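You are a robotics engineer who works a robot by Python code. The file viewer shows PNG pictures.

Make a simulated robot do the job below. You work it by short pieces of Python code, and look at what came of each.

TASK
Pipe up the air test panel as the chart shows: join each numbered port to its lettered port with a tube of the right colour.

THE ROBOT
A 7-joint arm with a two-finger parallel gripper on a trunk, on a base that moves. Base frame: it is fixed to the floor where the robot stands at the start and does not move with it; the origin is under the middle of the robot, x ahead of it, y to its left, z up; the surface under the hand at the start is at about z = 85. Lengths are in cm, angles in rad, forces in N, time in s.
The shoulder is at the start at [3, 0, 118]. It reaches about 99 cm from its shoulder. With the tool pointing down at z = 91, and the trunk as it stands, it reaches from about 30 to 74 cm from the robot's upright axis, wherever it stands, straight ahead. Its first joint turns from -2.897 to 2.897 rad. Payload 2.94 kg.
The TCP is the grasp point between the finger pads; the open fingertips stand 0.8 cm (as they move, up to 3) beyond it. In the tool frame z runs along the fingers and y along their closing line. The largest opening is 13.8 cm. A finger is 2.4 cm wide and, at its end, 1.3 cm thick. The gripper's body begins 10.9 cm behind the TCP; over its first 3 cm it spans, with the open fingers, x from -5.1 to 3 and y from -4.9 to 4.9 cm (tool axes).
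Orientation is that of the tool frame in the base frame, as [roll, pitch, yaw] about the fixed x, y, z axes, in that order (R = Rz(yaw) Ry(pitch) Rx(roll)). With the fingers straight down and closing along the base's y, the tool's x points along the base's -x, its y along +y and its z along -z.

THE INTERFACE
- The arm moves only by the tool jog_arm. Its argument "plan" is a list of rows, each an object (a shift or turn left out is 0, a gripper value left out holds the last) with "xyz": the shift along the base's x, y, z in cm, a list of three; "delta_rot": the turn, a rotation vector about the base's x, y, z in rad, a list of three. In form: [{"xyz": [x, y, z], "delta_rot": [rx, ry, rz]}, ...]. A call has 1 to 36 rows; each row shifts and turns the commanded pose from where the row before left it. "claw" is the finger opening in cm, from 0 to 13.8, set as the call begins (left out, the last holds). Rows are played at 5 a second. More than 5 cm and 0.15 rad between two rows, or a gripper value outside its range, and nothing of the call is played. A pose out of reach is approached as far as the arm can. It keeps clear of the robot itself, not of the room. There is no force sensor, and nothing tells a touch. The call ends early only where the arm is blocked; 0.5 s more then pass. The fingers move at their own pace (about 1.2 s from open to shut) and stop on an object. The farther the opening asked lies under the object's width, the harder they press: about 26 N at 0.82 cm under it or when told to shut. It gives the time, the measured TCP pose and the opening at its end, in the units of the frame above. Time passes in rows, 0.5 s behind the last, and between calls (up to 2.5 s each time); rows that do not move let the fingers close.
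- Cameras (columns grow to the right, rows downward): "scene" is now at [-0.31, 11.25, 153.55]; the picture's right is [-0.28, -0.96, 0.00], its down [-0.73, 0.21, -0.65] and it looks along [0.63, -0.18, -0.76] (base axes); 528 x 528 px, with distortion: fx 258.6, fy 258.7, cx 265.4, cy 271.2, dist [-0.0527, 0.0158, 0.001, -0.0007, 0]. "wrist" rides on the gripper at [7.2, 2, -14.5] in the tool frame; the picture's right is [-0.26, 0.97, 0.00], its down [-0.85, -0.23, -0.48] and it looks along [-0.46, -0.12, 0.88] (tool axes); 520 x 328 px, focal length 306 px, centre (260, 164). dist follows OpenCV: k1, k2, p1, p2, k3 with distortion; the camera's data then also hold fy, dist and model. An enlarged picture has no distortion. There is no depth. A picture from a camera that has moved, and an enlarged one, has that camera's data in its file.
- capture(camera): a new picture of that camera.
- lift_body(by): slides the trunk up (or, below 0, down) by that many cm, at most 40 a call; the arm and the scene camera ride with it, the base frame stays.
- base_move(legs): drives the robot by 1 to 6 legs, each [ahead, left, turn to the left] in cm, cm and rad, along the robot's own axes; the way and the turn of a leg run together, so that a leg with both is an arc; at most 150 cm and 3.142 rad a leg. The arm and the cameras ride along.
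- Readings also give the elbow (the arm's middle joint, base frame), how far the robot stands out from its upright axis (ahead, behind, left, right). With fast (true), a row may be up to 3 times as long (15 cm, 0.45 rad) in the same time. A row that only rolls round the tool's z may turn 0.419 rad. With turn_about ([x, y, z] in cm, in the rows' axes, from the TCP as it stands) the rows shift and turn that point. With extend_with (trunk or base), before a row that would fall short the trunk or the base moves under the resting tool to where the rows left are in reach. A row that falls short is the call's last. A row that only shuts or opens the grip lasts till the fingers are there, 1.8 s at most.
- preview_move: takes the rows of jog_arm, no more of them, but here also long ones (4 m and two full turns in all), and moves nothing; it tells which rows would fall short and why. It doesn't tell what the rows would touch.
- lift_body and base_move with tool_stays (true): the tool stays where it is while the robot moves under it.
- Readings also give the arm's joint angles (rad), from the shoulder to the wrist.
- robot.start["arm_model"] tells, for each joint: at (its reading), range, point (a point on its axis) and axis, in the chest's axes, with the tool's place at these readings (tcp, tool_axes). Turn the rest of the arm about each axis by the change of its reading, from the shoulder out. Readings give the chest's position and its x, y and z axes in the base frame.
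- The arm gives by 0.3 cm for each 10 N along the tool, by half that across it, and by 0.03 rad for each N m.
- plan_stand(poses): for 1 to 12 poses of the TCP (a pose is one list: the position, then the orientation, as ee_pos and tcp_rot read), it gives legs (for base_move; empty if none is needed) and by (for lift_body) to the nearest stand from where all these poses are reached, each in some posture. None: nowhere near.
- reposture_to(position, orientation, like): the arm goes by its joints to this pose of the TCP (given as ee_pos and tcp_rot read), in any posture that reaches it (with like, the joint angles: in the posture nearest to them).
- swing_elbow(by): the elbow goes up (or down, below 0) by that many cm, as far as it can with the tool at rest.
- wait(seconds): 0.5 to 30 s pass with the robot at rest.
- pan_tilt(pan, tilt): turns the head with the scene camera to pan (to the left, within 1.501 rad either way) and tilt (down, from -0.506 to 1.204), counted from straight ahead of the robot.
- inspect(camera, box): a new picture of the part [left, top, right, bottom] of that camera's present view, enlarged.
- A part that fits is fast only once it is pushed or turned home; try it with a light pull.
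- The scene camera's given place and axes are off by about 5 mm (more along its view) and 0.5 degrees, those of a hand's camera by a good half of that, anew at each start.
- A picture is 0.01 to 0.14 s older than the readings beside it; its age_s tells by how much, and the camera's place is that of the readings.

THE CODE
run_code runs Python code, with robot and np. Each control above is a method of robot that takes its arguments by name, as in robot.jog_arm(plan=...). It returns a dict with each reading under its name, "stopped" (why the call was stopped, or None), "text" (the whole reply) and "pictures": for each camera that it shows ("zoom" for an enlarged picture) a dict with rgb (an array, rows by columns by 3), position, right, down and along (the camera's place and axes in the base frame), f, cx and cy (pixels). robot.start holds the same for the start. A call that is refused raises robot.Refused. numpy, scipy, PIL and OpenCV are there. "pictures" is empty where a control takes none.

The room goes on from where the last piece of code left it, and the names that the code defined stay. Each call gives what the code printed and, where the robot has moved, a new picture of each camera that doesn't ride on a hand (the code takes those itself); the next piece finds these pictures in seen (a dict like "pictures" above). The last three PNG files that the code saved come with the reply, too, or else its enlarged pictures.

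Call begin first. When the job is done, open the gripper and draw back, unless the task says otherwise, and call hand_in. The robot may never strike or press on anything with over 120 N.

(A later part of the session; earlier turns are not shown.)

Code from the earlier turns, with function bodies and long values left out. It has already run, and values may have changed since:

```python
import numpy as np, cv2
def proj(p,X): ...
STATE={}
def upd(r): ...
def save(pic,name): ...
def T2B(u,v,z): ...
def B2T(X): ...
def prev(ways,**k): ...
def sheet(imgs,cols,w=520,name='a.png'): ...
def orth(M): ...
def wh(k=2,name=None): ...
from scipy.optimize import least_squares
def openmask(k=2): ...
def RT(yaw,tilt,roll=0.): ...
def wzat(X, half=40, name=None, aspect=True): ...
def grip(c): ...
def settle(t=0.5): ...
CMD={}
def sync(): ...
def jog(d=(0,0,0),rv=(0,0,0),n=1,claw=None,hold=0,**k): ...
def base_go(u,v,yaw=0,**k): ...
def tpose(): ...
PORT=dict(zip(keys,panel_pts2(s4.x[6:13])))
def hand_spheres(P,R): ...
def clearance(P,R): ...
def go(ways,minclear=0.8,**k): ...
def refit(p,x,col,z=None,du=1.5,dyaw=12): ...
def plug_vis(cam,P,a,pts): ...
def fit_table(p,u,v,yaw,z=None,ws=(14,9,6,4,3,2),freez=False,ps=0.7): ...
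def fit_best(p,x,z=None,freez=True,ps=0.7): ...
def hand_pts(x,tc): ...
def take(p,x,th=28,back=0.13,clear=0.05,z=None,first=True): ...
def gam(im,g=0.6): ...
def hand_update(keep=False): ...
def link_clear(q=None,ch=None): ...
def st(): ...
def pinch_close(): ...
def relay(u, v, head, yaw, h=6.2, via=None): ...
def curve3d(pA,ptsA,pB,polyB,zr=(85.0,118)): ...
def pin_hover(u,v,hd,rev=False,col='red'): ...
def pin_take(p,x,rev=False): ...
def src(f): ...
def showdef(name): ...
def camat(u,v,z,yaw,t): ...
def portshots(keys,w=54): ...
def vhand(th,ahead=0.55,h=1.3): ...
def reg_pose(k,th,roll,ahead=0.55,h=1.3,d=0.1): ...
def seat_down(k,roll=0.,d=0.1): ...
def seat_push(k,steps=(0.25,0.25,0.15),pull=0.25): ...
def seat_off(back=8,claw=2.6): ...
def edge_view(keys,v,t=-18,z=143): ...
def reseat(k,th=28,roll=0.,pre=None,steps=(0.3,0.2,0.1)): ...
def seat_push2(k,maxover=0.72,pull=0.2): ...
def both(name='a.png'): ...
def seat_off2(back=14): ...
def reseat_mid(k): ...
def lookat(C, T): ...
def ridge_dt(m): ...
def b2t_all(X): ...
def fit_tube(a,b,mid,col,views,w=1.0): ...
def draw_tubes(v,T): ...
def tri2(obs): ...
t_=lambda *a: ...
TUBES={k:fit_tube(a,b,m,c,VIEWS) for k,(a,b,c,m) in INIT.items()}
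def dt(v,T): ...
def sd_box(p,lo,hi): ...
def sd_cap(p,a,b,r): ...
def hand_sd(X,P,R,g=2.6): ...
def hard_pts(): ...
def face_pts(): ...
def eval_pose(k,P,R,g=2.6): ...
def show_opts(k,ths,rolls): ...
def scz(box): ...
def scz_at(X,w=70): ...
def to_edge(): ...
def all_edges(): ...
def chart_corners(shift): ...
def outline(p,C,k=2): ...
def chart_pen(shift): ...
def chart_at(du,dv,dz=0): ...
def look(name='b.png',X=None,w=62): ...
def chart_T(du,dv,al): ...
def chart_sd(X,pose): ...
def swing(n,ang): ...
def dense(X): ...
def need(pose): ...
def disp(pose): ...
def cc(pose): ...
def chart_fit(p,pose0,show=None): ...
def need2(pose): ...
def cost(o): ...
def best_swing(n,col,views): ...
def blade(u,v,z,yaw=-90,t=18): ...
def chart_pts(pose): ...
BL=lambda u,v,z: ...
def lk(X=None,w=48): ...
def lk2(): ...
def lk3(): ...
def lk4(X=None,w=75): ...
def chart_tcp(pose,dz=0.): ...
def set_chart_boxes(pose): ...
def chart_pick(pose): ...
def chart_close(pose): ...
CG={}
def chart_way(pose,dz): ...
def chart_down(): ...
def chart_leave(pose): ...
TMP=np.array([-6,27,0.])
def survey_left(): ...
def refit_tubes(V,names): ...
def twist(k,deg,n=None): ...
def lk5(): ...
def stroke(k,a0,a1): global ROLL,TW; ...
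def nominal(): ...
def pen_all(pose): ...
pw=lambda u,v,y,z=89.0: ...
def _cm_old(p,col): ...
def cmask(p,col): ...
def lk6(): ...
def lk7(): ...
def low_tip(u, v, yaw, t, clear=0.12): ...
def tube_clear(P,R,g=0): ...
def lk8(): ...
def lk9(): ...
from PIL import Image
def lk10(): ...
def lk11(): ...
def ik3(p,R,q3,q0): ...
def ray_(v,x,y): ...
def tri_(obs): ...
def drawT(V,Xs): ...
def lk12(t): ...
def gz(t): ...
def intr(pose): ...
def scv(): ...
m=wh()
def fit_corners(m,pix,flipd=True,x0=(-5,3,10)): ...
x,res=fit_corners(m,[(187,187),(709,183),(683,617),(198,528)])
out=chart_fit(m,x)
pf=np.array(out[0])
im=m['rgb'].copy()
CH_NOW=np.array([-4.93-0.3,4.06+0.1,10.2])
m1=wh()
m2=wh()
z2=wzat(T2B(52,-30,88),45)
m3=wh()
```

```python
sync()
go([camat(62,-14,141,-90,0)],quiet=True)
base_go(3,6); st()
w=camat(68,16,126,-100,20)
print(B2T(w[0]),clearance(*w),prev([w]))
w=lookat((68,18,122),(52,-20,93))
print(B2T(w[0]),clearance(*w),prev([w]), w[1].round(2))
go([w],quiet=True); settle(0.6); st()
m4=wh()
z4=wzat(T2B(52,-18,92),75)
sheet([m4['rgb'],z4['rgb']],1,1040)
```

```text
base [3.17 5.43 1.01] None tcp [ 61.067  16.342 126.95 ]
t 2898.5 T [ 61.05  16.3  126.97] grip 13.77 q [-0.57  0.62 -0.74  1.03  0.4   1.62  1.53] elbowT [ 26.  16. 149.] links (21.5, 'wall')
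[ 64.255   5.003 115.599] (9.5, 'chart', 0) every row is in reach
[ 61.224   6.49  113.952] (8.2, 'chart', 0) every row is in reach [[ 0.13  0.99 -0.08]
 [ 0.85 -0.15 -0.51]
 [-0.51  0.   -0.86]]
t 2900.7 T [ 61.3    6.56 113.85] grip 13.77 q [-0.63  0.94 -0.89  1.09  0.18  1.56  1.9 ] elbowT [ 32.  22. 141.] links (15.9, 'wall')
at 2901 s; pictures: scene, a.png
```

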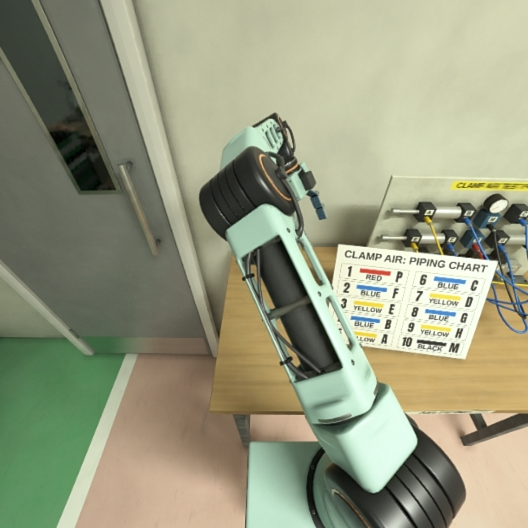

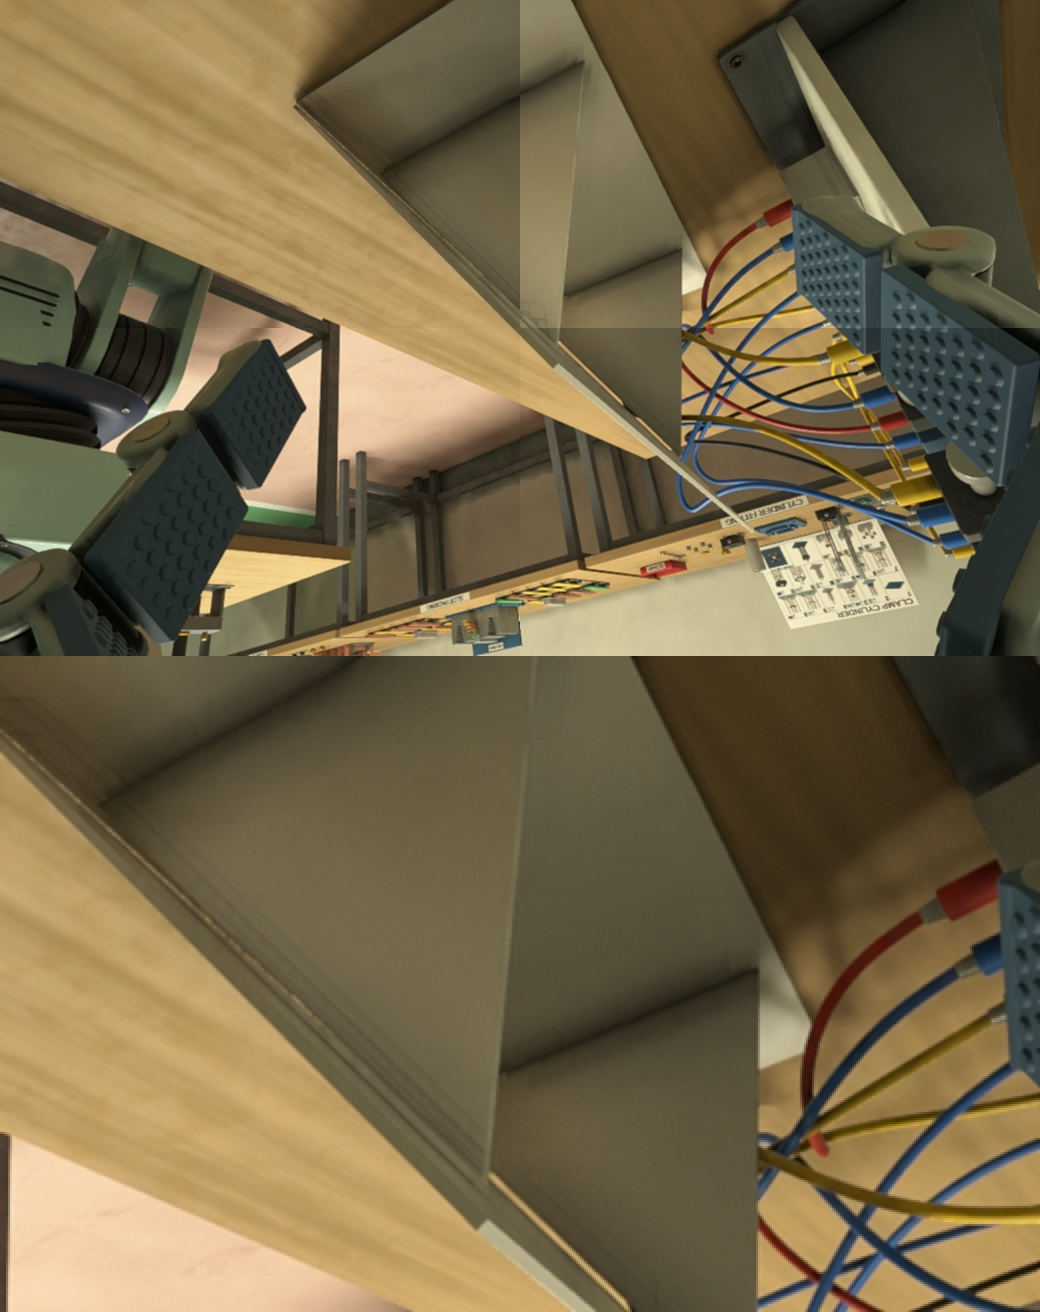

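```python
def ray2(m,x,y):
    d=np.array(m['along'])+np.array(m['right'])*(x-m['cx'])/m['f']+np.array(m['down'])*(y-m['cy'])/m['f']; return np.array(m['position']),d/np.linalg.norm(d)
def onz(m,x,y,z):
    c,d=ray2(m,x,y); return c+d*(z-c[2])/d[2]
def cframe(pose):
    C=np.array(cc(pose)); o=(C[2]+C[3])/2; s=C[3]-C[2]; s/=np.linalg.norm(s); b=np.array([s[1],-s[0],0]); return o,s,b
o,s_,b_=cframe(CH_NOW)
def cf(X): return np.array([(X-o)@s_,(X-o)@b_,X[2]]).round(1)
for n,(x,y) in dict(Lfront=(385,172),Lrear=(582,62),Rrear=(682,250),Rline=(565,297),footFL=(297,105),footRR=(703,287),footrear=(575,5)).items(): print(n,cf(onz(m4,x,y,85.2)))
print('m2',cf(onz(m2,497,256,85.2)),cf(onz(m2,405,266,85.2)),cf(onz(m2,525,333,85.2)))
print('m1',cf(onz(m1,402,168,85.2)),cf(onz(m1,500,163,85.2)),cf(onz(m1,520,250,85.2)),cf(onz(m1,415,260,85.2)))
def ons(m,x,y,sv):
    c,d=ray2(m,x,y); return c+d*(sv-(c-o)@s_)/(d@s_)
sL=cf(onz(m4,582,62,85.2))[0]; sR=cf(onz(m4,682,250,85.2))[0]
print('Ltop',cf(ons(m4,557,340,sL)),'Rtop',cf(ons(m4,681,452,sR)))
print([cf(x) for x in cc(CH_NOW)])
for n in ('3E','5A','2F','1P','4B'):
    print(n,np.array([B2T(x) for x in TUBES[n]])[::6].round(1).tolist())
save(m4,'a.png')
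```

```text
Lfront [12.7  1.1 85.2]
Lrear [12.7 18.2 85.2]
Rrear [-12.8  18.2  85.2]
Rline [-12.5   5.1  85.2]
footFL [20.9  0.3 85.2]
footRR [-21.   18.3  85.2]
footrear [16.6 19.4 85.2]
m2 [-12.5  17.5  85.2] [-12.4   8.4  85.2] [-21.   19.1  85.2]
m1 [-12.4   9.3  85.2] [-13.1  18.4  85.2] [-21.3  19.2  85.2] [-21.1   8.9  85.2]
Ltop [ 12.7  12.4 105.3] Rtop [-12.8  12.4 105. ]
[array([ 21. ,  15.1, 111.2]), array([-21. ,  15.1, 111.2]), array([-21.,  -0.,  85.]), array([21., -0., 85.])]
3E [[64.7, -36.3, 91.1], [60.3, -36.3, 91.4], [55.9, -35.7, 91.5], [51.8, -34.1, 90.8], [48.0, -31.9, 89.5], [44.8, -28.6, 88.3], [44.7, -25.4, 88.6], [48.3, -25.0, 91.2], [51.5, -26.3, 94.3], [54.9, -27.0, 97.4], [58.6, -27.4, 100.4], [62.5, -27.4, 103.0]]
5A [[64.8, -45.5, 91.1], [60.4, -44.6, 90.3], [56.7, -42.3, 89.5], [53.6, -38.8, 89.9], [51.6, -34.6, 90.6], [49.5, -30.6, 92.1], [48.7, -28.8, 95.3], [51.6, -29.9, 98.7], [55.1, -30.2, 101.7], [58.1, -29.8, 105.1], [61.1, -28.9, 108.5], [63.7, -27.8, 112.0]]
2F [[64.6, -31.7, 91.1], [60.1, -32.3, 91.1], [55.6, -33.4, 91.5], [51.7, -35.4, 91.7], [48.3, -38.8, 91.5], [47.0, -42.6, 89.5], [49.3, -43.7, 87.5], [52.7, -41.1, 89.5], [54.1, -39.4, 93.4], [56.1, -38.7, 97.4], [58.7, -38.8, 101.0], [62.5, -39.2, 103.5]]
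1P [[64.6, -27.1, 91.1], [60.3, -28.8, 90.8], [57.0, -31.8, 90.8], [54.8, -36.0, 90.8], [53.7, -40.7, 89.6], [51.6, -44.2, 87.7], [48.5, -44.7, 88.2], [48.9, -43.8, 92.1], [51.9, -44.4, 95.6], [55.0, -45.6, 98.7], [58.5, -46.8, 101.4], [62.6, -47.6, 103.4]]
4B [[64.7, -40.9, 91.1], [59.8, -41.6, 92.7], [55.4, -42.7, 94.8], [51.7, -44.2, 97.7], [48.2, -45.9, 100.3], [45.2, -48.2, 103.4], [45.2, -49.5, 106.0], [48.8, -47.8, 105.9], [52.4, -45.6, 106.3], [56.1, -43.6, 107.8], [59.5, -41.7, 110.0], [63.0, -40.0, 112.6]]
at 2901 s; pictures: a.png
```

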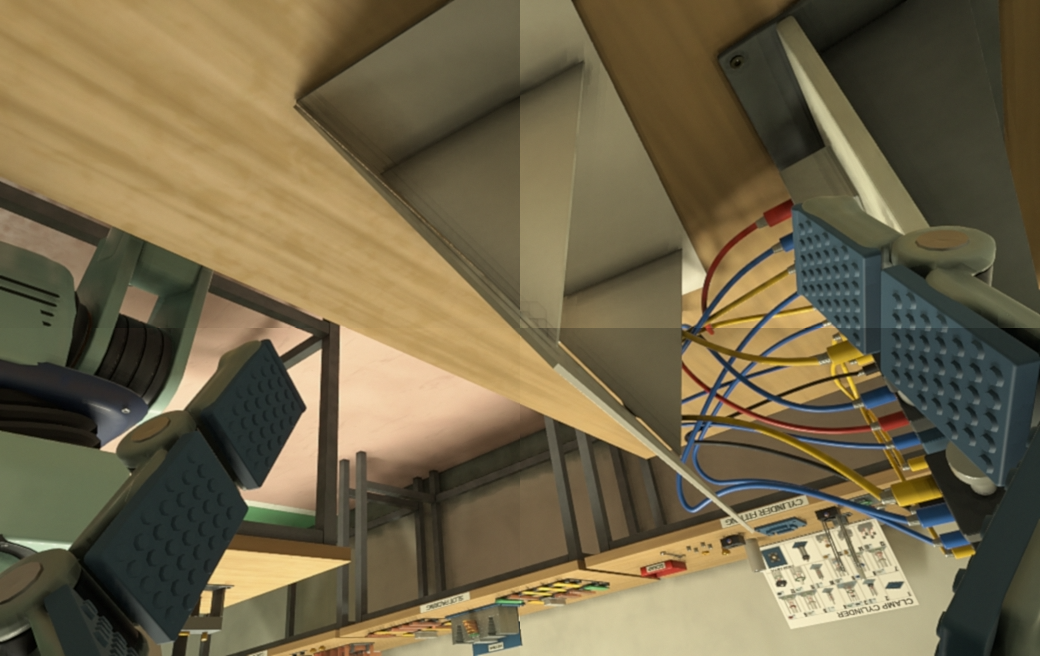

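```python
def brear(z): return 18.2-(z-85.2)*5.8/19.8
def gus(pose,names=('3E','5A','2F','1P','4B')):
    o,s,b=cframe(pose); out={}
    for n in names:
        X=TUBES[n]; S=(X-o)@s+12.6; Bk=(X-o)@b; Z=X[:,2]; res=[]
        for i in np.where(S[:-1]*S[1:]<0)[0]:
            t=S[i]/(S[i]-S[i+1]); bb=Bk[i]+t*(Bk[i+1]-Bk[i]); zz=Z[i]+t*(Z[i+1]-Z[i])
            if zz<105 and bb<brear(zz)+1.5:
                # distance of the rear edge to the leg in plan
                j0,j1=max(0,i-12),min(len(X),i+13)
                d=np.hypot(S[j0:j1],Bk[j0:j1]-brear(Z[j0:j1])).min()
                res.append(round(float(d*np.sign(brear(zz)-bb)+0.35),1))
        if res: out[n]=res
    return out
def disp4(pose):
    o0,s0,b0=cframe((0,0,0)); o,s,b=cframe(pose)
    return [round(float(np.linalg.norm(o+b*k-o0-b0*k)),1) for k in (0,7.5,9.55)]
print(disp((-4,0,20)),disp4((-4,0,20)))
R_=[]
for al in (0,5,10,15,18,20,22,24,26):
    best=[]
    for du in np.arange(-4.6,-1,0.2):
        for dv in np.arange(-4,4.1,0.25):
            p_=(du,dv,al)
            if max(disp4(p_))>4.3: continue
            g=gus(p_); c=sum(max(0,x)**2 for v in g.values() for x in v)
            best.append((c,np.round(p_,2),g))
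    best.sort(key=lambda t:t[0])
    c,p_,g=best[0]; print(al,round(c,1),p_,disp4(p_),g,intr(p_))
save(m4,'a.png')
```

```text
[4.1, 4.2, 4.6] [4.1, 4.2, 4.5]
0 67.0 [-4.2   0.25  0.  ] [4.2, 4.2, 4.2] {'3E': [1.2], '5A': [6.7], '2F': [2.9], '1P': [3.5]} {'3E': (-0.0, 17.6), '5A': (-0.2, 15.2), '2F': (-0.7, 3.4), '1P': (-1.4, 0.3), '4B': (0.5, -0.1)}
5 48.1 [-4.2  0.5  5. ] [4.3, 4.2, 4.2] {'3E': [0.3], '5A': [5.3], '2F': [3.4], '1P': [2.9]} {'3E': (-0.3, 17.7), '5A': (-0.7, 15.2), '4B': (-0.7, 0.1)}
10 35.8 [-4.2   0.25 10.  ] [4.3, 4.2, 4.3] {'5A': [3.7], '2F': [4.1], '1P': [2.3]} {'3E': (-0.5, 17.7), '5A': (-1.1, 15.7), '4B': (-1.0, -0.1)}
15 24.4 [-3.8  1.  15. ] [4.3, 3.9, 3.9] {'5A': [2.9], '2F': [3.7], '1P': [1.5]} {'3E': (-0.5, 17.2), '5A': (-1.2, 15.2)}
18 19.4 [-4.   0.5 18. ] [4.3, 4.1, 4.3] {'5A': [1.6], '2F': [4.0], '1P': [0.9]} {'3E': (-0.8, 17.7)}
20 16.4 [-3.8   0.75 20.  ] [4.3, 3.9, 4.1] {'5A': [1.3], '2F': [3.8], '1P': [0.5]} {'3E': (-0.8, 17.3)}
22 15.2 [-3.4  1.  22. ] [4.2, 3.5, 3.7] {'5A': [1.2], '2F': [3.7], '1P': [0.3]} {'3E': (-0.6, 16.9)}
24 13.3 [-3.4  1.  24. ] [4.3, 3.6, 3.8] {'5A': [0.6], '2F': [3.6], '1P': [-0.2]} {'3E': (-0.7, 16.9)}
26 12.0 [-3.    1.25 26.  ] [4.3, 3.2, 3.5] {'5A': [0.7], '2F': [3.4], '1P': [-0.4]} {'3E': (-0.6, 16.4)}
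at 2901 s; pictures: a.png
```

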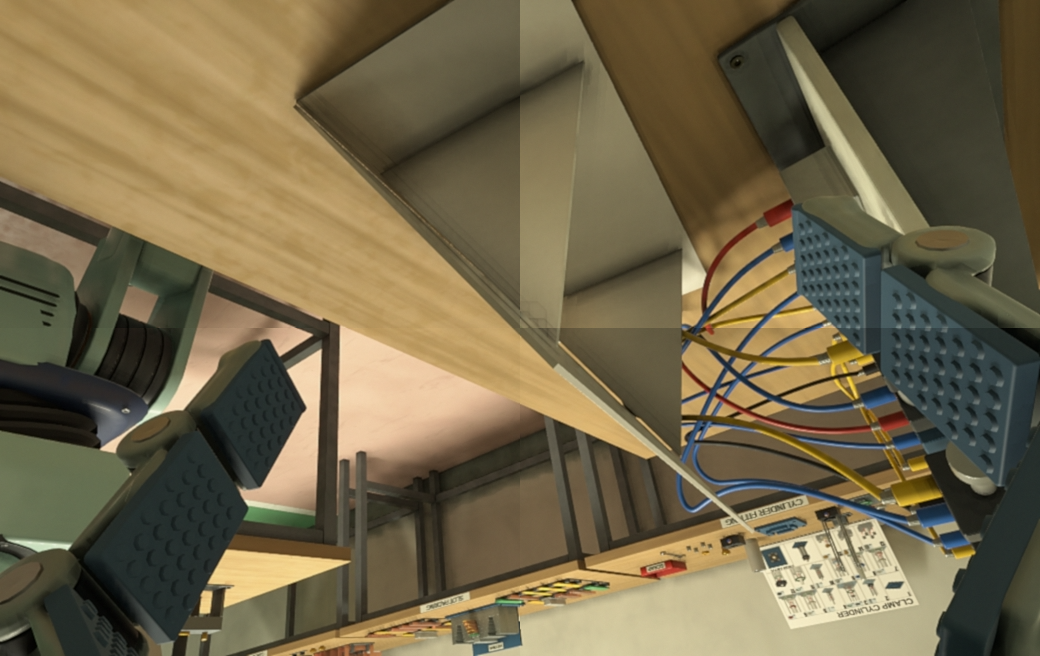

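```python
def cax(pose):
    o,s,b=cframe(pose); up=b*0.5+np.array([0,0,0.866]); y=b*0.866-np.array([0,0,0.5]); C=np.array(cc(pose)); return (C[0]+C[1])/2,s,up,y
top,s,up,y=cax(TMP); P,R=chart_tcp(TMP); print('old offs',[(round(float((P-top)@a),2)) for a in (s,up,y)], CG)
YOFF=float((P-top)@y)
def ctcp2(pose,phi=35,s0=-3.0,depth=0.15):
    top,s,up,y=cax(pose); f=np.radians(phi)
    z=-up*np.cos(f)+s*np.sin(f); x=np.cross(y,z); R=orth(np.c_[x,y,z])
    return top+s*s0-up*depth+y*YOFF,R
GOAL=(-3.6,0.9,22)
path2=[tuple(CH_NOW),(-9,6.5,11),(-14,8,14),(-17.5,7,20),(-15.4,6.6,22),(-9,4.2,22),(-5,2.2,22),GOAL]
for p_ in path2:
    P,R=ctcp2(p_); print(p_,B2T(P).round(1),eval_pose('A',P,R,0.3),tube_clear(P,R,0.3),[round(float(B2T(c)[0]+r),1) for c,r in hand_spheres(P,R)], gus(p_))
P,R=ctcp2(GOAL); print(R.round(2), [ (B2T(c).round(1).tolist(),r) for c,r in hand_spheres(P,R)])
save(m4,'a.png')
```

```text
old offs [4.0, -0.51, -0.32] {'z': np.float64(110.6681041701), 'off': array([ 0.068, -0.036, -0.228]), 'Roff': array([[ 1.   , -0.001,  0.   ],
       [ 0.001,  1.   ,  0.001],
       [-0.   , -0.001,  1.   ]])}
(np.float64(-5.2299999999999995), np.float64(4.159999999999999), np.float64(10.2)) [ 54.8 -23.6 111.2] (np.float64(3.840563658241148), {}) [(3.4, '5A'), (4.1, '4B')] [61.0, 65.2, 61.4, 61.1, 67.7, 65.7, 69.2] {'3E': [2.5], '5A': [4.3], '2F': [-0.0], '1P': [-0.4]}
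(-9, 6.5, 11) [ 51.  -21.4 111.2] (np.float64(7.393713352306676), {}) [(5.8, '5A'), (7.6, '4B')] [57.1, 61.2, 57.5, 57.1, 63.8, 61.7, 65.2] {'3E': [2.8], '5A': [1.5]}
(-14, 8, 14) [ 45.7 -20.3 111.2] (np.float64(12.094201480155775), {}) [(10.7, '5A'), (11.9, '4B')] [51.6, 55.5, 51.8, 51.3, 58.4, 55.7, 59.0] {'3E': [0.7]}
(-17.5, 7, 20) [ 41.7 -22.2 111.2] (np.float64(16.18943556960152), {}) [(14.4, '4B'), (14.4, '5A')] [47.0, 50.4, 46.8, 46.0, 53.8, 50.2, 53.1] {}
(-15.4, 6.6, 22) [ 43.5 -22.9 111.2] (np.float64(14.64243452800657), {}) [(13.2, '4B'), (13.2, '5A')] [48.7, 52.0, 48.4, 47.4, 55.5, 51.6, 54.3] {}
(-9, 4.2, 22) [ 49.9 -25.3 111.2] (np.float64(9.184370929153852), {}) [(8.0, '4B'), (8.2, '5A')] [55.1, 58.4, 54.8, 53.8, 61.9, 58.0, 60.7] {}
(-5, 2.2, 22) [ 53.9 -27.3 111.2] (np.float64(6.311839058179759), {}) [(4.5, '4B'), (4.8, '5A')] [59.1, 62.4, 58.8, 57.8, 65.9, 62.0, 64.7] {'5A': [0.1], '2F': [1.8]}
(-3.6, 0.9, 22) [ 55.3 -28.6 111.2] (np.float64(4.857454199217457), {}) [(3.3, '4B'), (3.6, '5A')] [60.5, 63.8, 60.2, 59.2, 67.3, 63.4, 66.1] {'5A': [1.0], '2F': [3.7], '1P': [0.2]}
[[ 0.36  0.86 -0.35]
 [ 0.79 -0.08  0.61]
 [ 0.5  -0.5  -0.71]] [([56.9, -34.1, 116.9], 3.6), ([59.9, -38.8, 120.0], 3.9), ([56.3, -37.5, 122.2], 3.9), ([56.6, -40.8, 120.3], 2.6), ([64.3, -34.2, 125.0], 3.0), ([59.4, -42.9, 126.1], 4.0), ([60.6, -47.1, 130.5], 5.5)]
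at 2901 s; pictures: a.png
```

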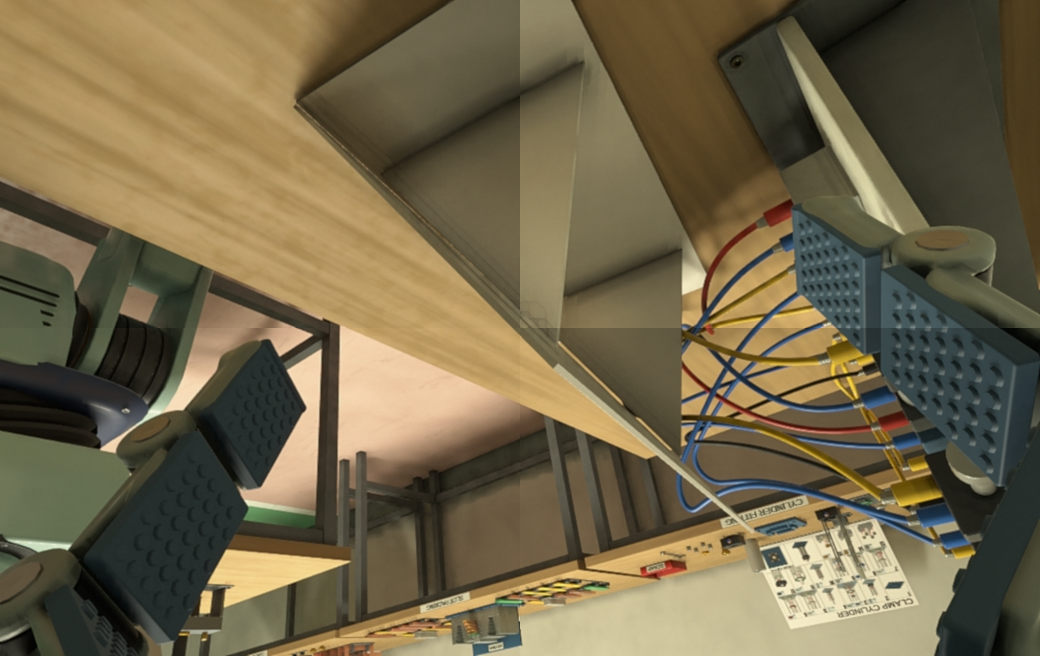

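```python
go([(CMD['p']+np.array([0,0,16.]),None)],step=3,quiet=True)
go([(T2B(50,4,130),RT(-80,0))],step=3,quiet=True,claw=3.5); st()
base_go(1,-42); st()
P,R=ctcp2(CH_NOW); top,s,up,y=cax(CH_NOW)
w0=(P+up*4.5+T2B(-7,0,8),R); w1=(P+up*4.5,R)
print(eval_pose('A',*w1,3.5),prev([w0,w1]+[ctcp2(p_) for p_ in path2]))
go([w0],quiet=True); st()
go([w1],step=1.5,quiet=True,minclear=-99); settle(0.6); st()
m=wh(); im=m['rgb'].copy(); C=np.array(cc(CH_NOW))
for t in np.linspace(0,1,43):
    for X in (C[0]+(C[1]-C[0])*t,):
        u=proj(m,np.array([X]))[0]
        if np.abs(u).max()<3000: cv2.circle(im,(int(u[0]),int(u[1])),2,(255,0,255),-1)
Image.fromarray(im).save('a.png')
```

```text
t 2904.3 T [ 50.29   4.09 130.05] grip 3.55 q [-0.46  0.18 -0.6   1.48  0.1   1.5   1.27] elbowT [ 15.   8. 156.] links (30.9, 'chartfoot')
base [  0.68 -43.21   1.01] None tcp [ 47.864 -44.635 130.07 ]
t 2909.6 T [ 47.89 -44.66 130.06] grip 3.55 q [-0.46  0.19 -0.6   1.48  0.1   1.5   1.27] elbowT [ 13. -41. 156.] links (32.1, 'panel')
(np.float64(3.792429881407814), {}) every row is in reach
t 2911.6 T [ 50.11 -23.61 123.27] grip 3.55 q [-0.32  0.57 -0.44  1.37  0.87  1.74  1.71] elbowT [ 25. -37. 150.] links (13.7, 'panel')
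t 2914.2 T [ 57.08 -23.73 115.24] grip 3.55 q [-0.25  0.85 -0.42  1.12  0.95  1.73  1.68] elbowT [ 32. -37. 143.] links (3.6, 'panel')
at 2914 s; pictures: scene, a.png
```

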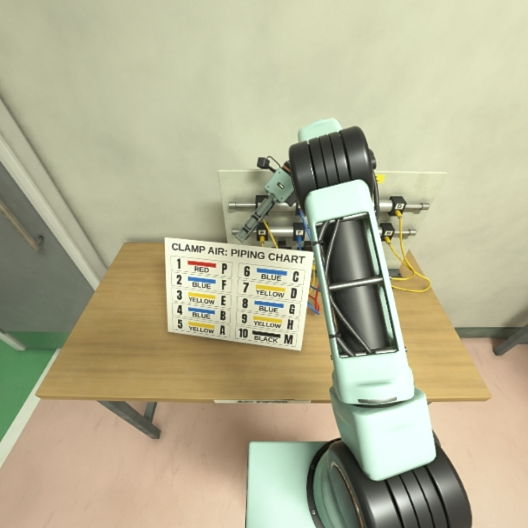

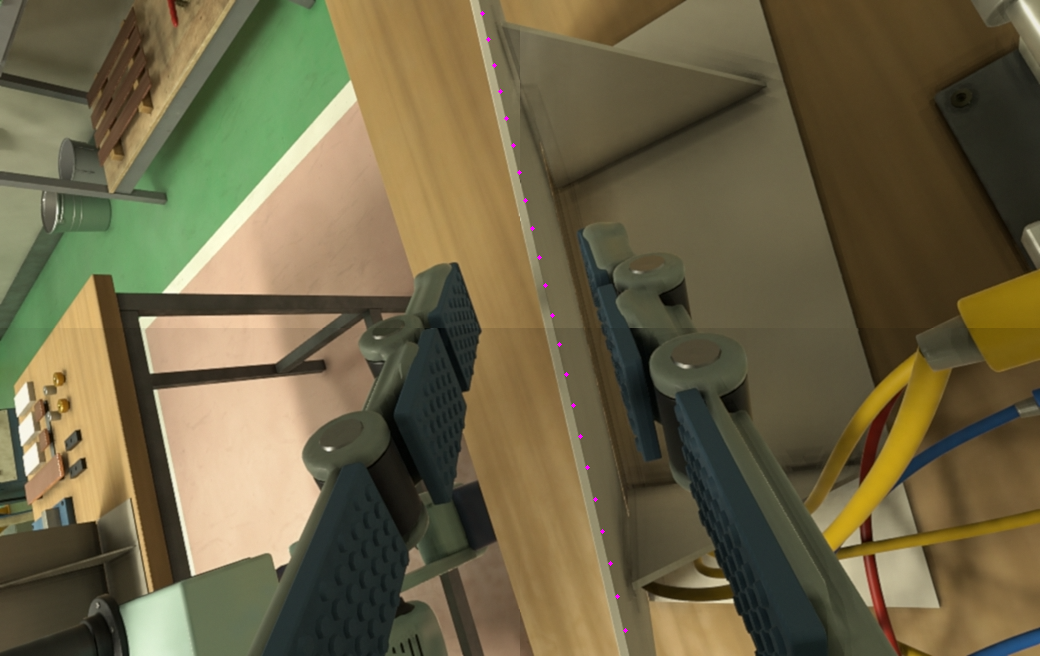

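```python
P,R=ctcp2(CH_NOW)
grip(2.4)
go([(P,R)],step=1.0,quiet=True,minclear=-99); settle(0.5)
print('err',B2T(tpose()[0]-P).round(2))
a0=wh()['rgb']
grip(0); settle(0.8); print('grip',STATE['grip'])
assert 0.2<STATE['grip']<0.45
CG2=dict(z=tpose()[0][2],off=CMD['p']-P)
a1=wh()['rgb']
def cway2(p_,dz): 
    P,R=ctcp2(p_); return P+np.array([0,0,dz]),R
go([cway2(CH_NOW,0.8)],step=0.4,quiet=True,minclear=-99); settle(0.5)
a2=wh()['rgb']
go([cway2(p_,0.8) for p_ in path2[1:3]],step=0.7,astep=0.025,quiet=True,minclear=-99); settle(0.8)
a3=wh()['rgb']; st()
sheet([a0,a1,a2,a3],2,750)
```

```text
err [-0.03  0.06 -0.07]
grip 0.27
t 2923.7 T [ 45.72 -20.15 112.01] grip 0.33 q [-0.41  0.56 -0.42  1.73  0.94  1.41  1.56] elbowT [ 24. -36. 150.] links (10.1, 'panel')
at 2924 s; pictures: scene, a.png
```

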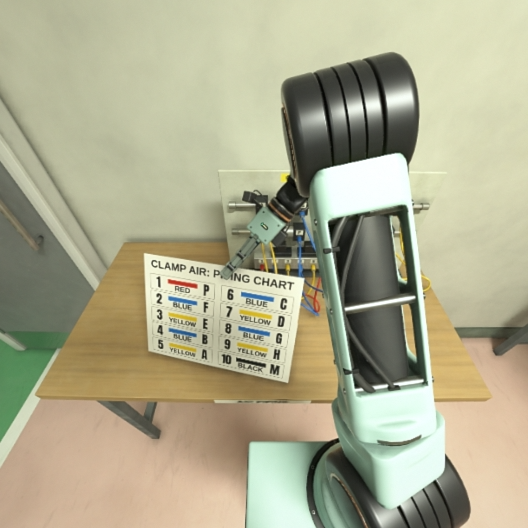

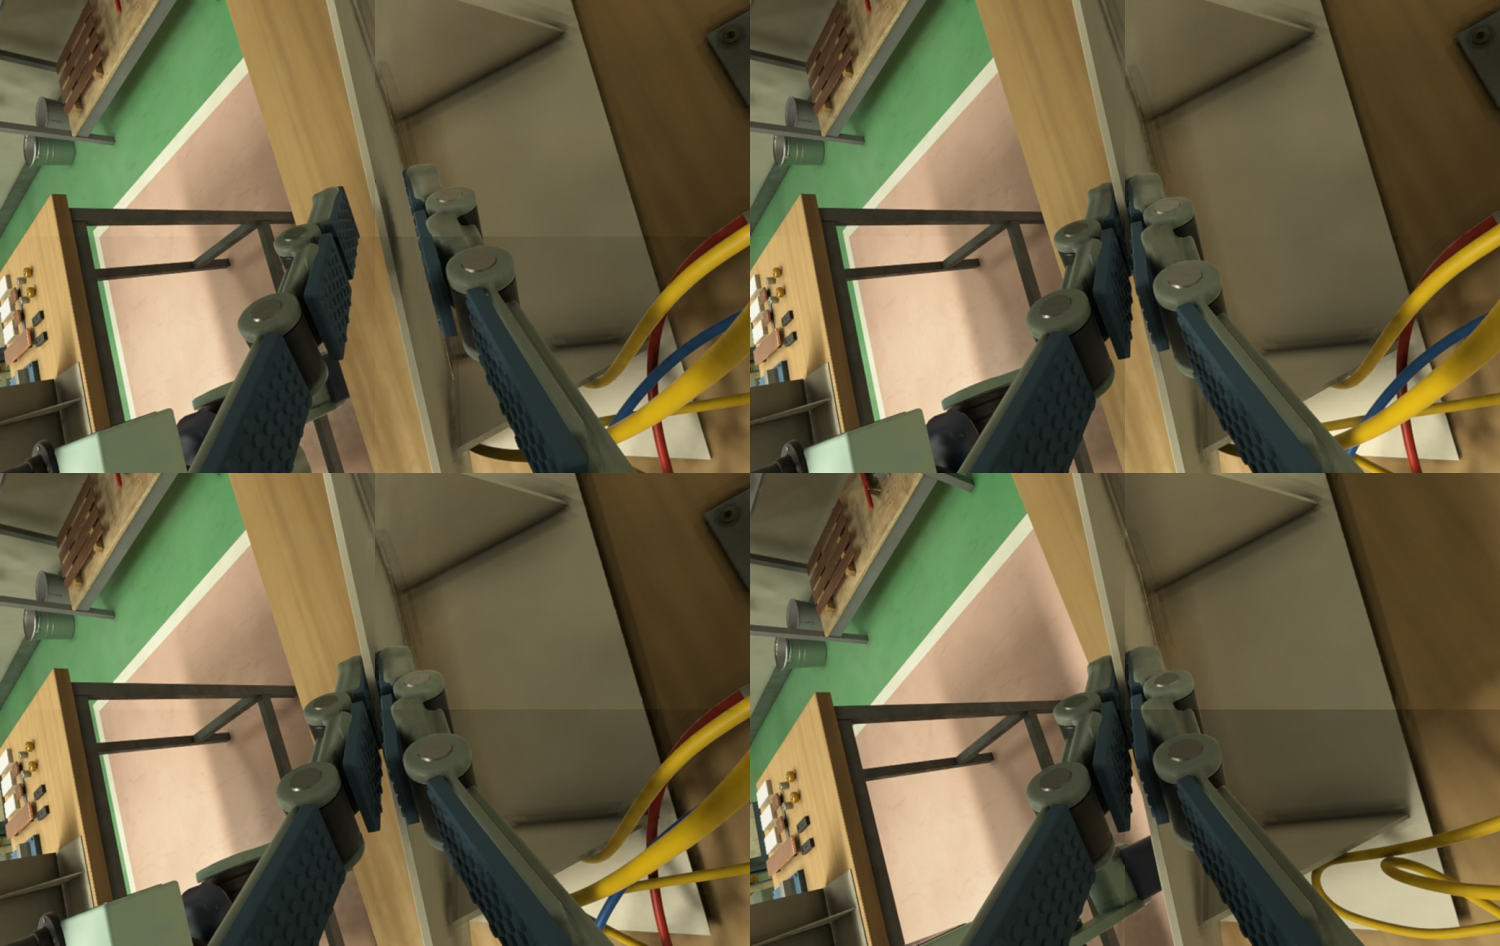

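```python
go([cway2(p_,0.8) for p_ in [(-17.5,8,17),(-18.5,7,20)]],step=0.7,astep=0.025,quiet=True,minclear=-99); settle(1.5)
st()
def ovl(m,names=('3E','5A','2F','1P'),pose=None,dz=0.8):
    im=m['rgb'].copy()
    for n in names:
        for u in proj(m,TUBES[n]):
            if np.abs(u).max()<3000: cv2.circle(im,(int(u[0]),int(u[1])),2,(255,0,255),-1)
    if pose is not None:
        o,s,b=cframe(pose); o=o.copy(); o[2]=0
        for sg in (-12.6,12.6):
            for z in np.linspace(85.2,105,12):
                u=proj(m,np.array([o+s*sg+b*brear(z)+np.array([0,0,z+dz])]))[0]
                if np.abs(u).max()<3000: cv2.circle(im,(int(u[0]),int(u[1])),2,(0,255,0),-1)
    return im
m=wh()
sheet([ovl(m,pose=(-18.5,7,20)),cv2.resize(scz_at(T2B(48,-32,95),80),(656,656))],2,900)
```

```text
t 2927.3 T [ 40.63 -22.17 111.95] grip 0.33 q [-0.45  0.4  -0.47  2.    0.96  1.3   1.52] elbowT [ 19. -37. 153.] links (13.7, 'chart')
at 2927 s; pictures: scene, a.png
```

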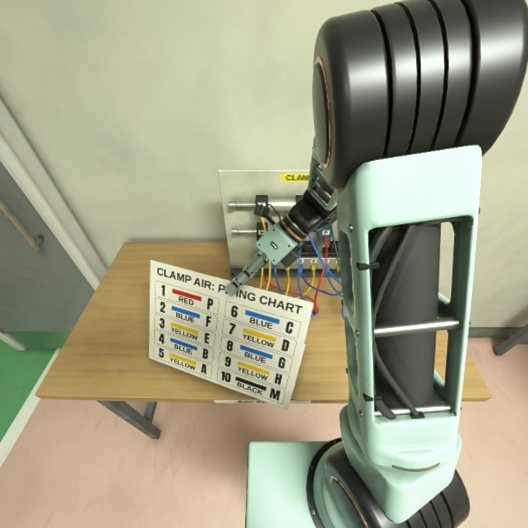

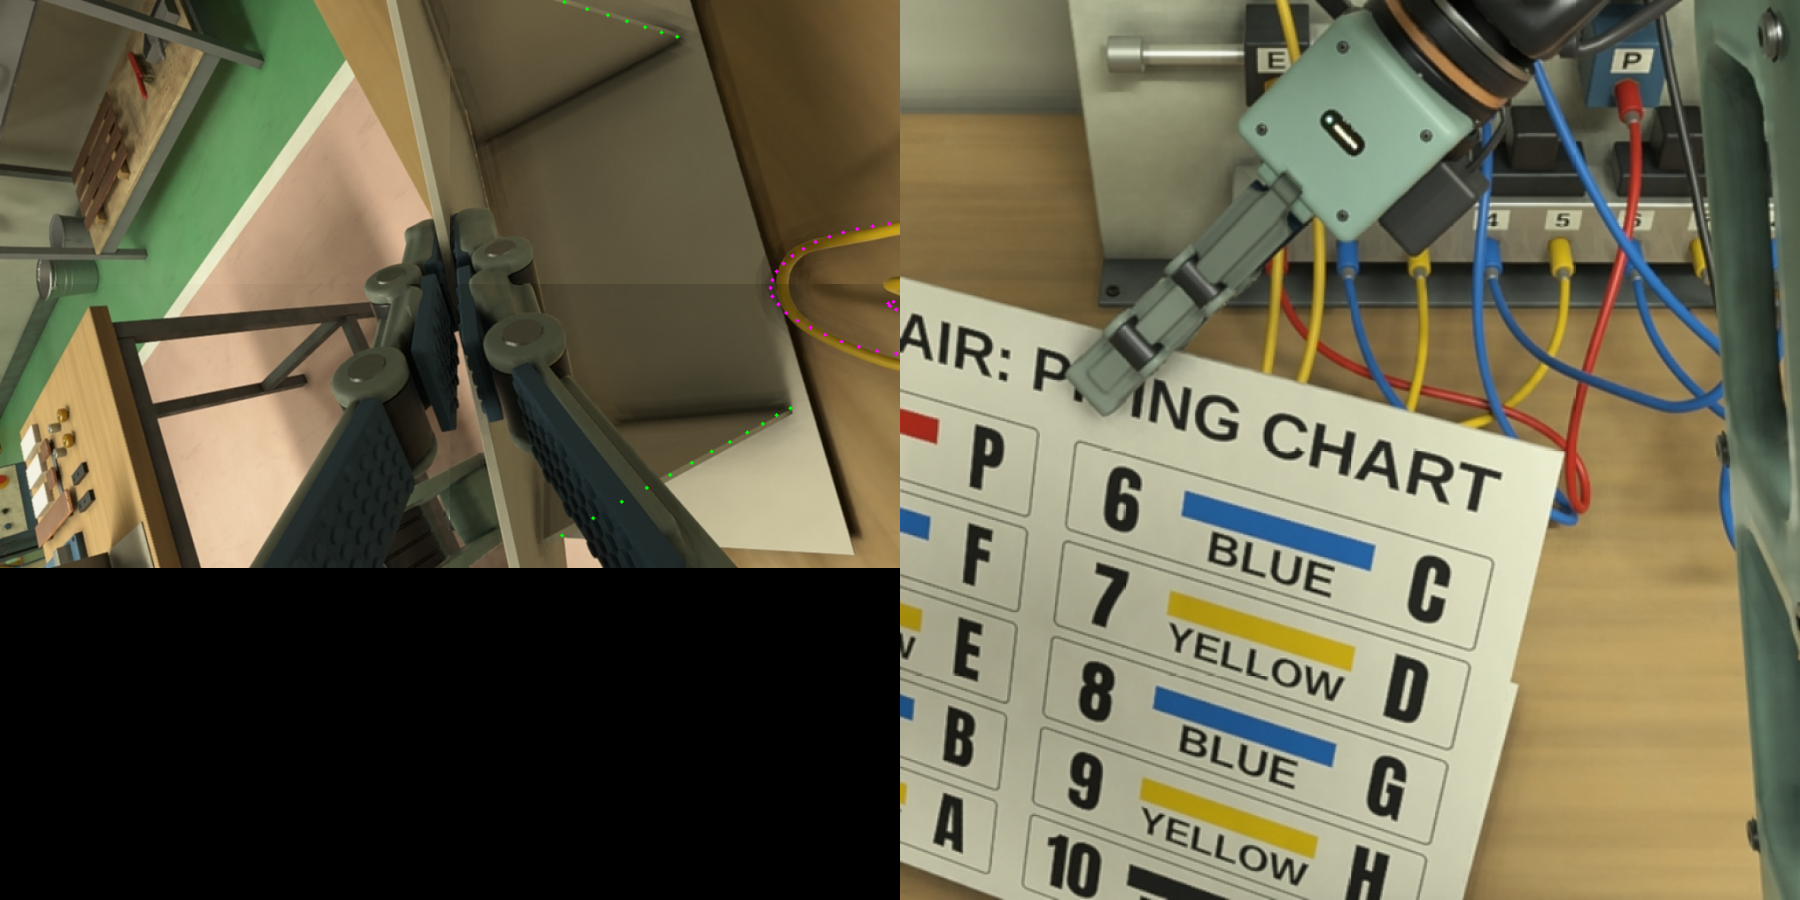

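```python
ims=[]
for ps in ([(-15.4,6.3,22),(-11,4.6,22)],[(-7.5,3.2,22)],[(-5,2.0,22)],[GOAL]):
    go([cway2(p_,0.7) for p_ in ps],step=0.5,astep=0.025,quiet=True,minclear=-99); settle(0.8)
    ims.append(ovl(wh(),pose=ps[-1],dz=0.7))
st()
sheet(ims,2,780)
```

```text
t 2939.6 T [ 55.26 -28.59 111.88] grip 0.27 q [-0.23  0.74 -0.48  1.44  1.    1.56  1.6 ] elbowT [ 30. -38. 146.] links (3.7, 'panel')
at 2940 s; pictures: scene, a.png
```

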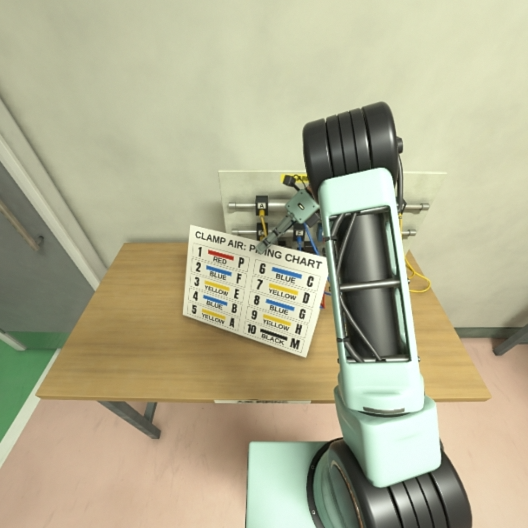

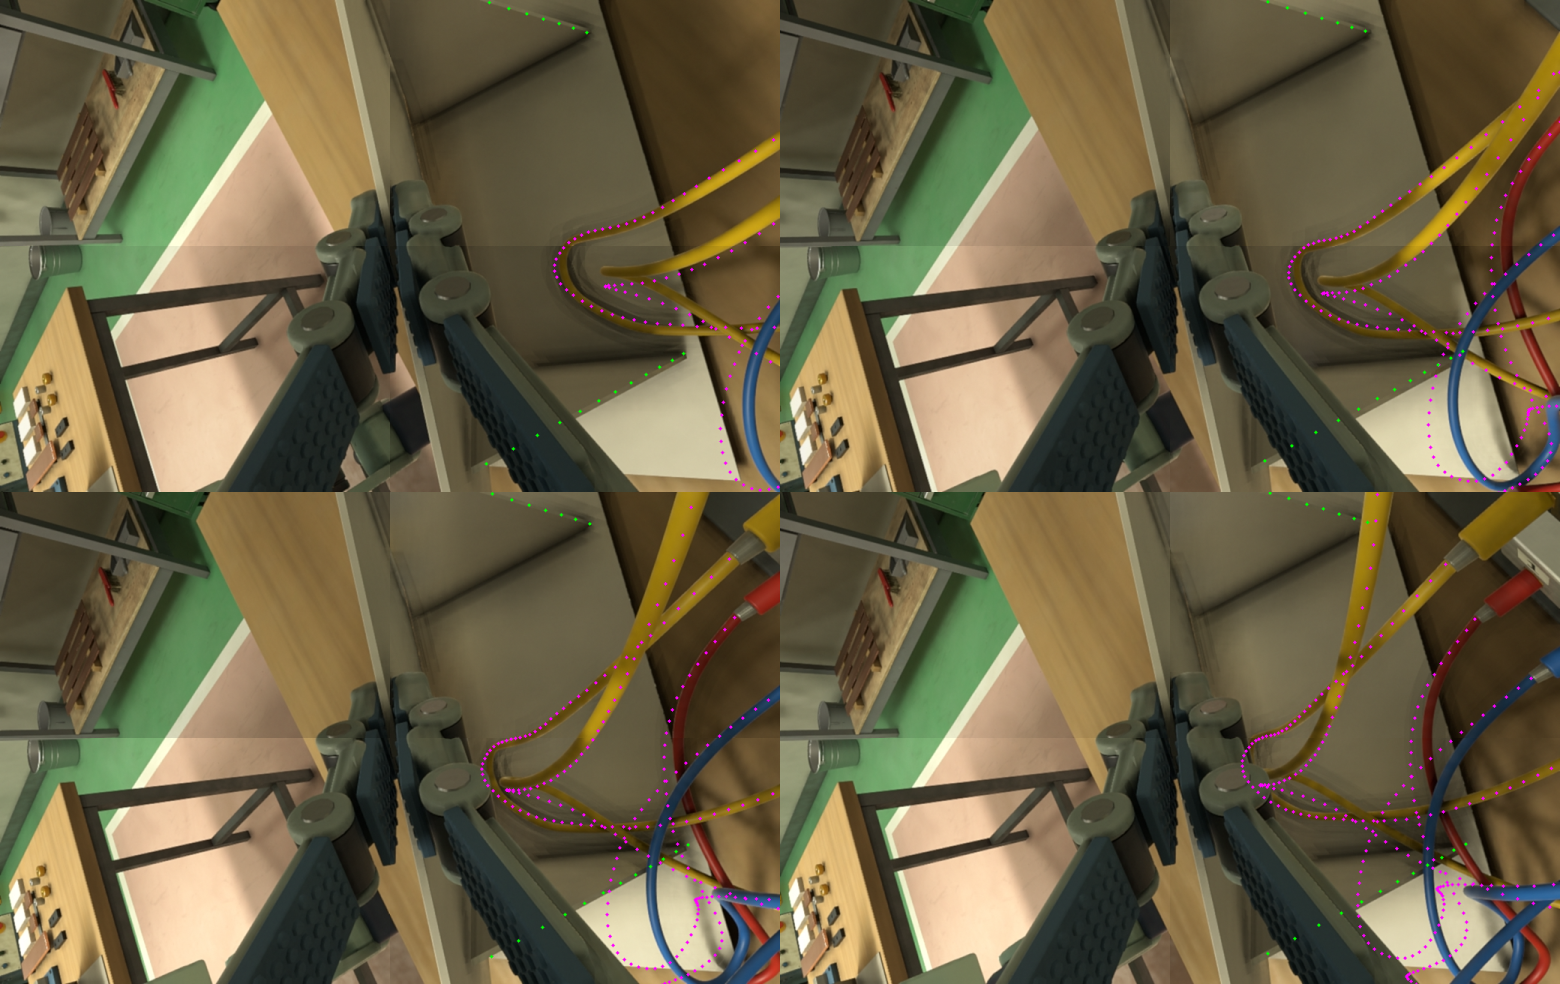

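```python
go([cway2(GOAL,0.2)],step=0.25,quiet=True,minclear=-99); settle(0.5)
for i in range(3):
    dz=CG2['z']-tpose()[0][2]-0.02
    if abs(dz)<0.03: break
    jog(np.array([0,0,np.clip(dz,-0.3,0.3)]),n=3); settle(0.5)
print('z err',tpose()[0][2]-CG2['z'],STATE['grip'])
b0=wh()
grip(2.4); settle(1.5)
b1=wh()
upd(robot.wait(seconds=15))
b2=wh()
st()
sheet([ovl(b,names=(),pose=GOAL,dz=0) for b in (b0,b1,b2)]+[np.abs(b2['rgb'].astype(int)-b0['rgb']).clip(0,85).astype(np.uint8)*3],2,780)
```

```text
z err 0.06461484264660555 0.27
t 2961.9 T [ 55.2  -28.6  111.03] grip 2.42 q [-0.23  0.75 -0.48  1.45  1.    1.55  1.58] elbowT [ 30. -38. 145.] links (3.3, 'panel')
at 2962 s; pictures: scene, a.png
```

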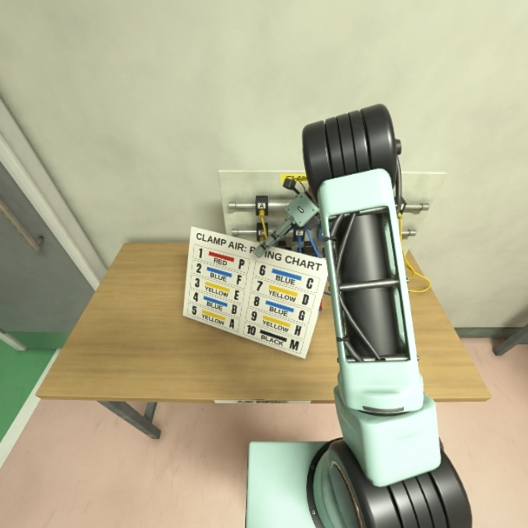

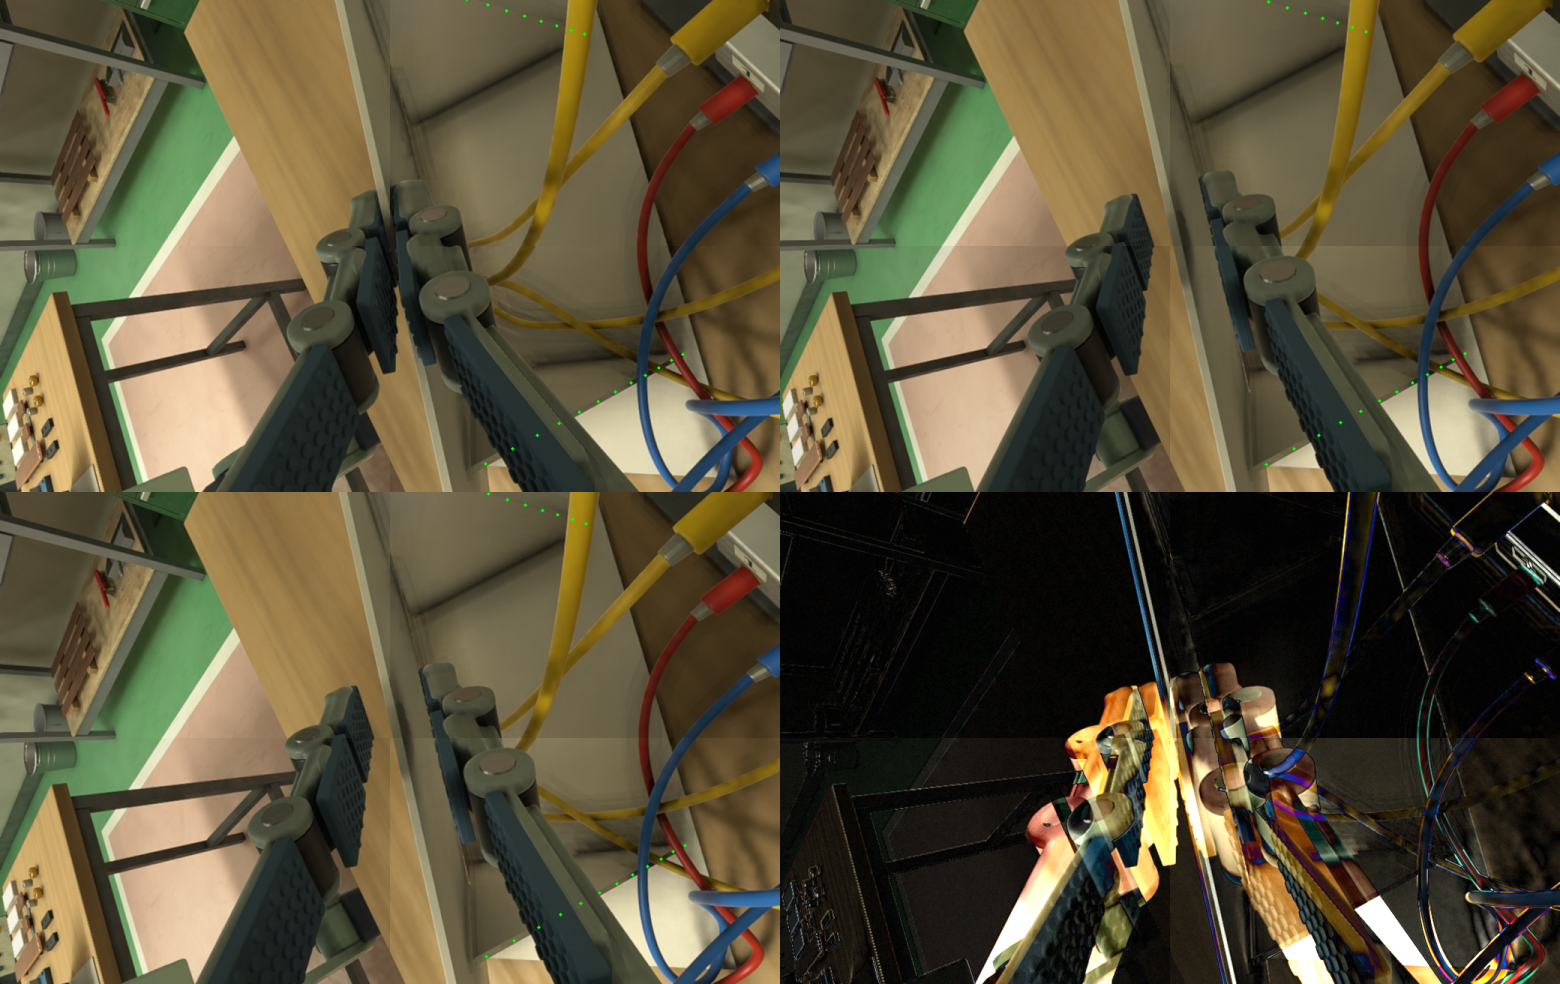

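```python
top,s,up,y=cax(GOAL)
w1=(CMD['p']+up*4.2,CMD['R']); w2=(w1[0]+np.array([0,0,4.])+T2B(-1,0,0),CMD['R']); w3=(w2[0]+T2B(-12,0,8),CMD['R'])
for w in (w1,w2,w3): print(eval_pose('A',*w,2.4),tube_clear(*w,2.4))
go([w1],step=0.7,quiet=True,minclear=-99); settle(0.4)
c1=wh()
go([w2,w3],step=1.5,quiet=True,minclear=-99)
CH_NOW=np.array(GOAL,float); set_chart_boxes(CH_NOW)
go([(T2B(44,-32,130),RT(-20,15))],quiet=True)
st()
base_go(-13,-10); st()
w=lookat((14,-30,130),(50,-22,97))
print(prev([w]))
go([w],quiet=True,claw=13.8); settle(0.8); st()
m=wh()
out=chart_fit(m,GOAL); pf=np.array(out[0]); print(out[:3],disp4(pf),disp4(pf+np.array([-0.45,0.15,0])))
im=m['rgb'].copy()
for u in proj(m,np.array(list(cc(pf))+[PORT[k] for k in ('A','B','M','P','8','9')])): cv2.circle(im,(int(u[0]),int(u[1])),3,(255,0,255),-1)
sheet([im[::-1,::-1],ovl(c1,names=(),pose=GOAL,dz=0)],1,1040)
```

```text
(np.float64(4.732511958944164), {}) [(3.2, '5A'), (4.9, '4B')]
(np.float64(7.647800534916495), {}) [(6.0, '5A'), (8.4, '4B')]
(np.float64(21.866164642301758), {}) [(20.2, '5A'), (21.5, '4B')]
Traceback (most recent call last):
  File "code331", line 5, in <module>
    go([w1],step=0.7,quiet=True,minclear=-99); settle(0.4)
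                                               ~~~~~~^^^^^
Refused: 0.4 is not a number from 0.5 to 30
at 2964 s; pictures: scene
```

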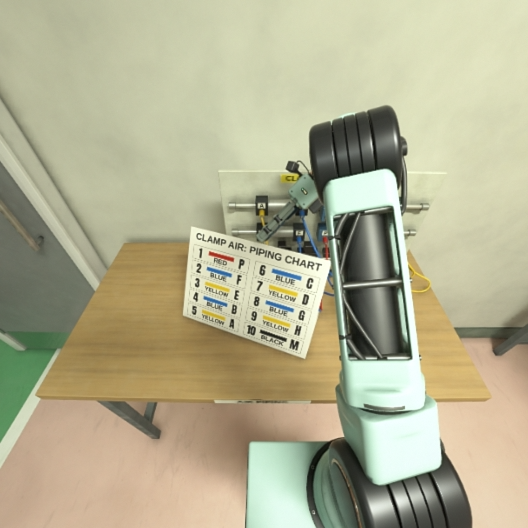

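```python
settle(0.5); c1=wh()
go([w2,w3],step=1.5,quiet=True,minclear=-99)
CH_NOW=np.array(GOAL,float); set_chart_boxes(CH_NOW)
go([(T2B(44,-32,130),RT(-20,15))],quiet=True)
st()
base_go(-13,-10); st()
w=lookat((14,-30,130),(50,-22,97))
print(prev([w]))
go([w],quiet=True,claw=13.8); settle(0.8); st()
m=wh()
out=chart_fit(m,GOAL); pf=np.array(out[0]); print(out[:3],disp4(pf),disp4(pf+np.array([-0.45,0.15,0])))
im=m['rgb'].copy()
for u in proj(m,np.array(list(cc(pf))+[PORT[k] for k in ('A','B','M','P','8','9')])): cv2.circle(im,(int(u[0]),int(u[1])),3,(255,0,255),-1)
sheet([im[::-1,::-1],ovl(c1,names=(),pose=GOAL,dz=0)],1,1040)
```

```text
t 2973.1 T [ 44.04 -31.95 130.04] grip 2.42 q [ 1.3   0.26  1.9   1.76 -0.47  1.34  1.04] elbowT [  9. -51. 156.] links (30.9, 'chartfoot')
base [-12.65  -9.39   1.07] None tcp [ 30.585   1.928 130.06 ]
t 2977.6 T [ 30.58   1.94 130.05] grip 2.42 q [ 1.31  0.26  1.91  1.76 -0.48  1.34  1.04] elbowT [ -4. -16. 156.] links (42.6, 'table')
every row is in reach
t 2980.5 T [ 26.53 -29.17 120.41] grip 13.8 q [ 1.9   1.18  2.07  2.1  -1.04  1.35  0.16] elbowT [-17. -42. 136.] links (42.6, 'table')
(array([-3.347,  0.797, 21.704]), 113, 1.24) [4.1, 3.5, 3.7] [4.5, 3.9, 4.1]
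at 2980 s; pictures: scene, a.png
```

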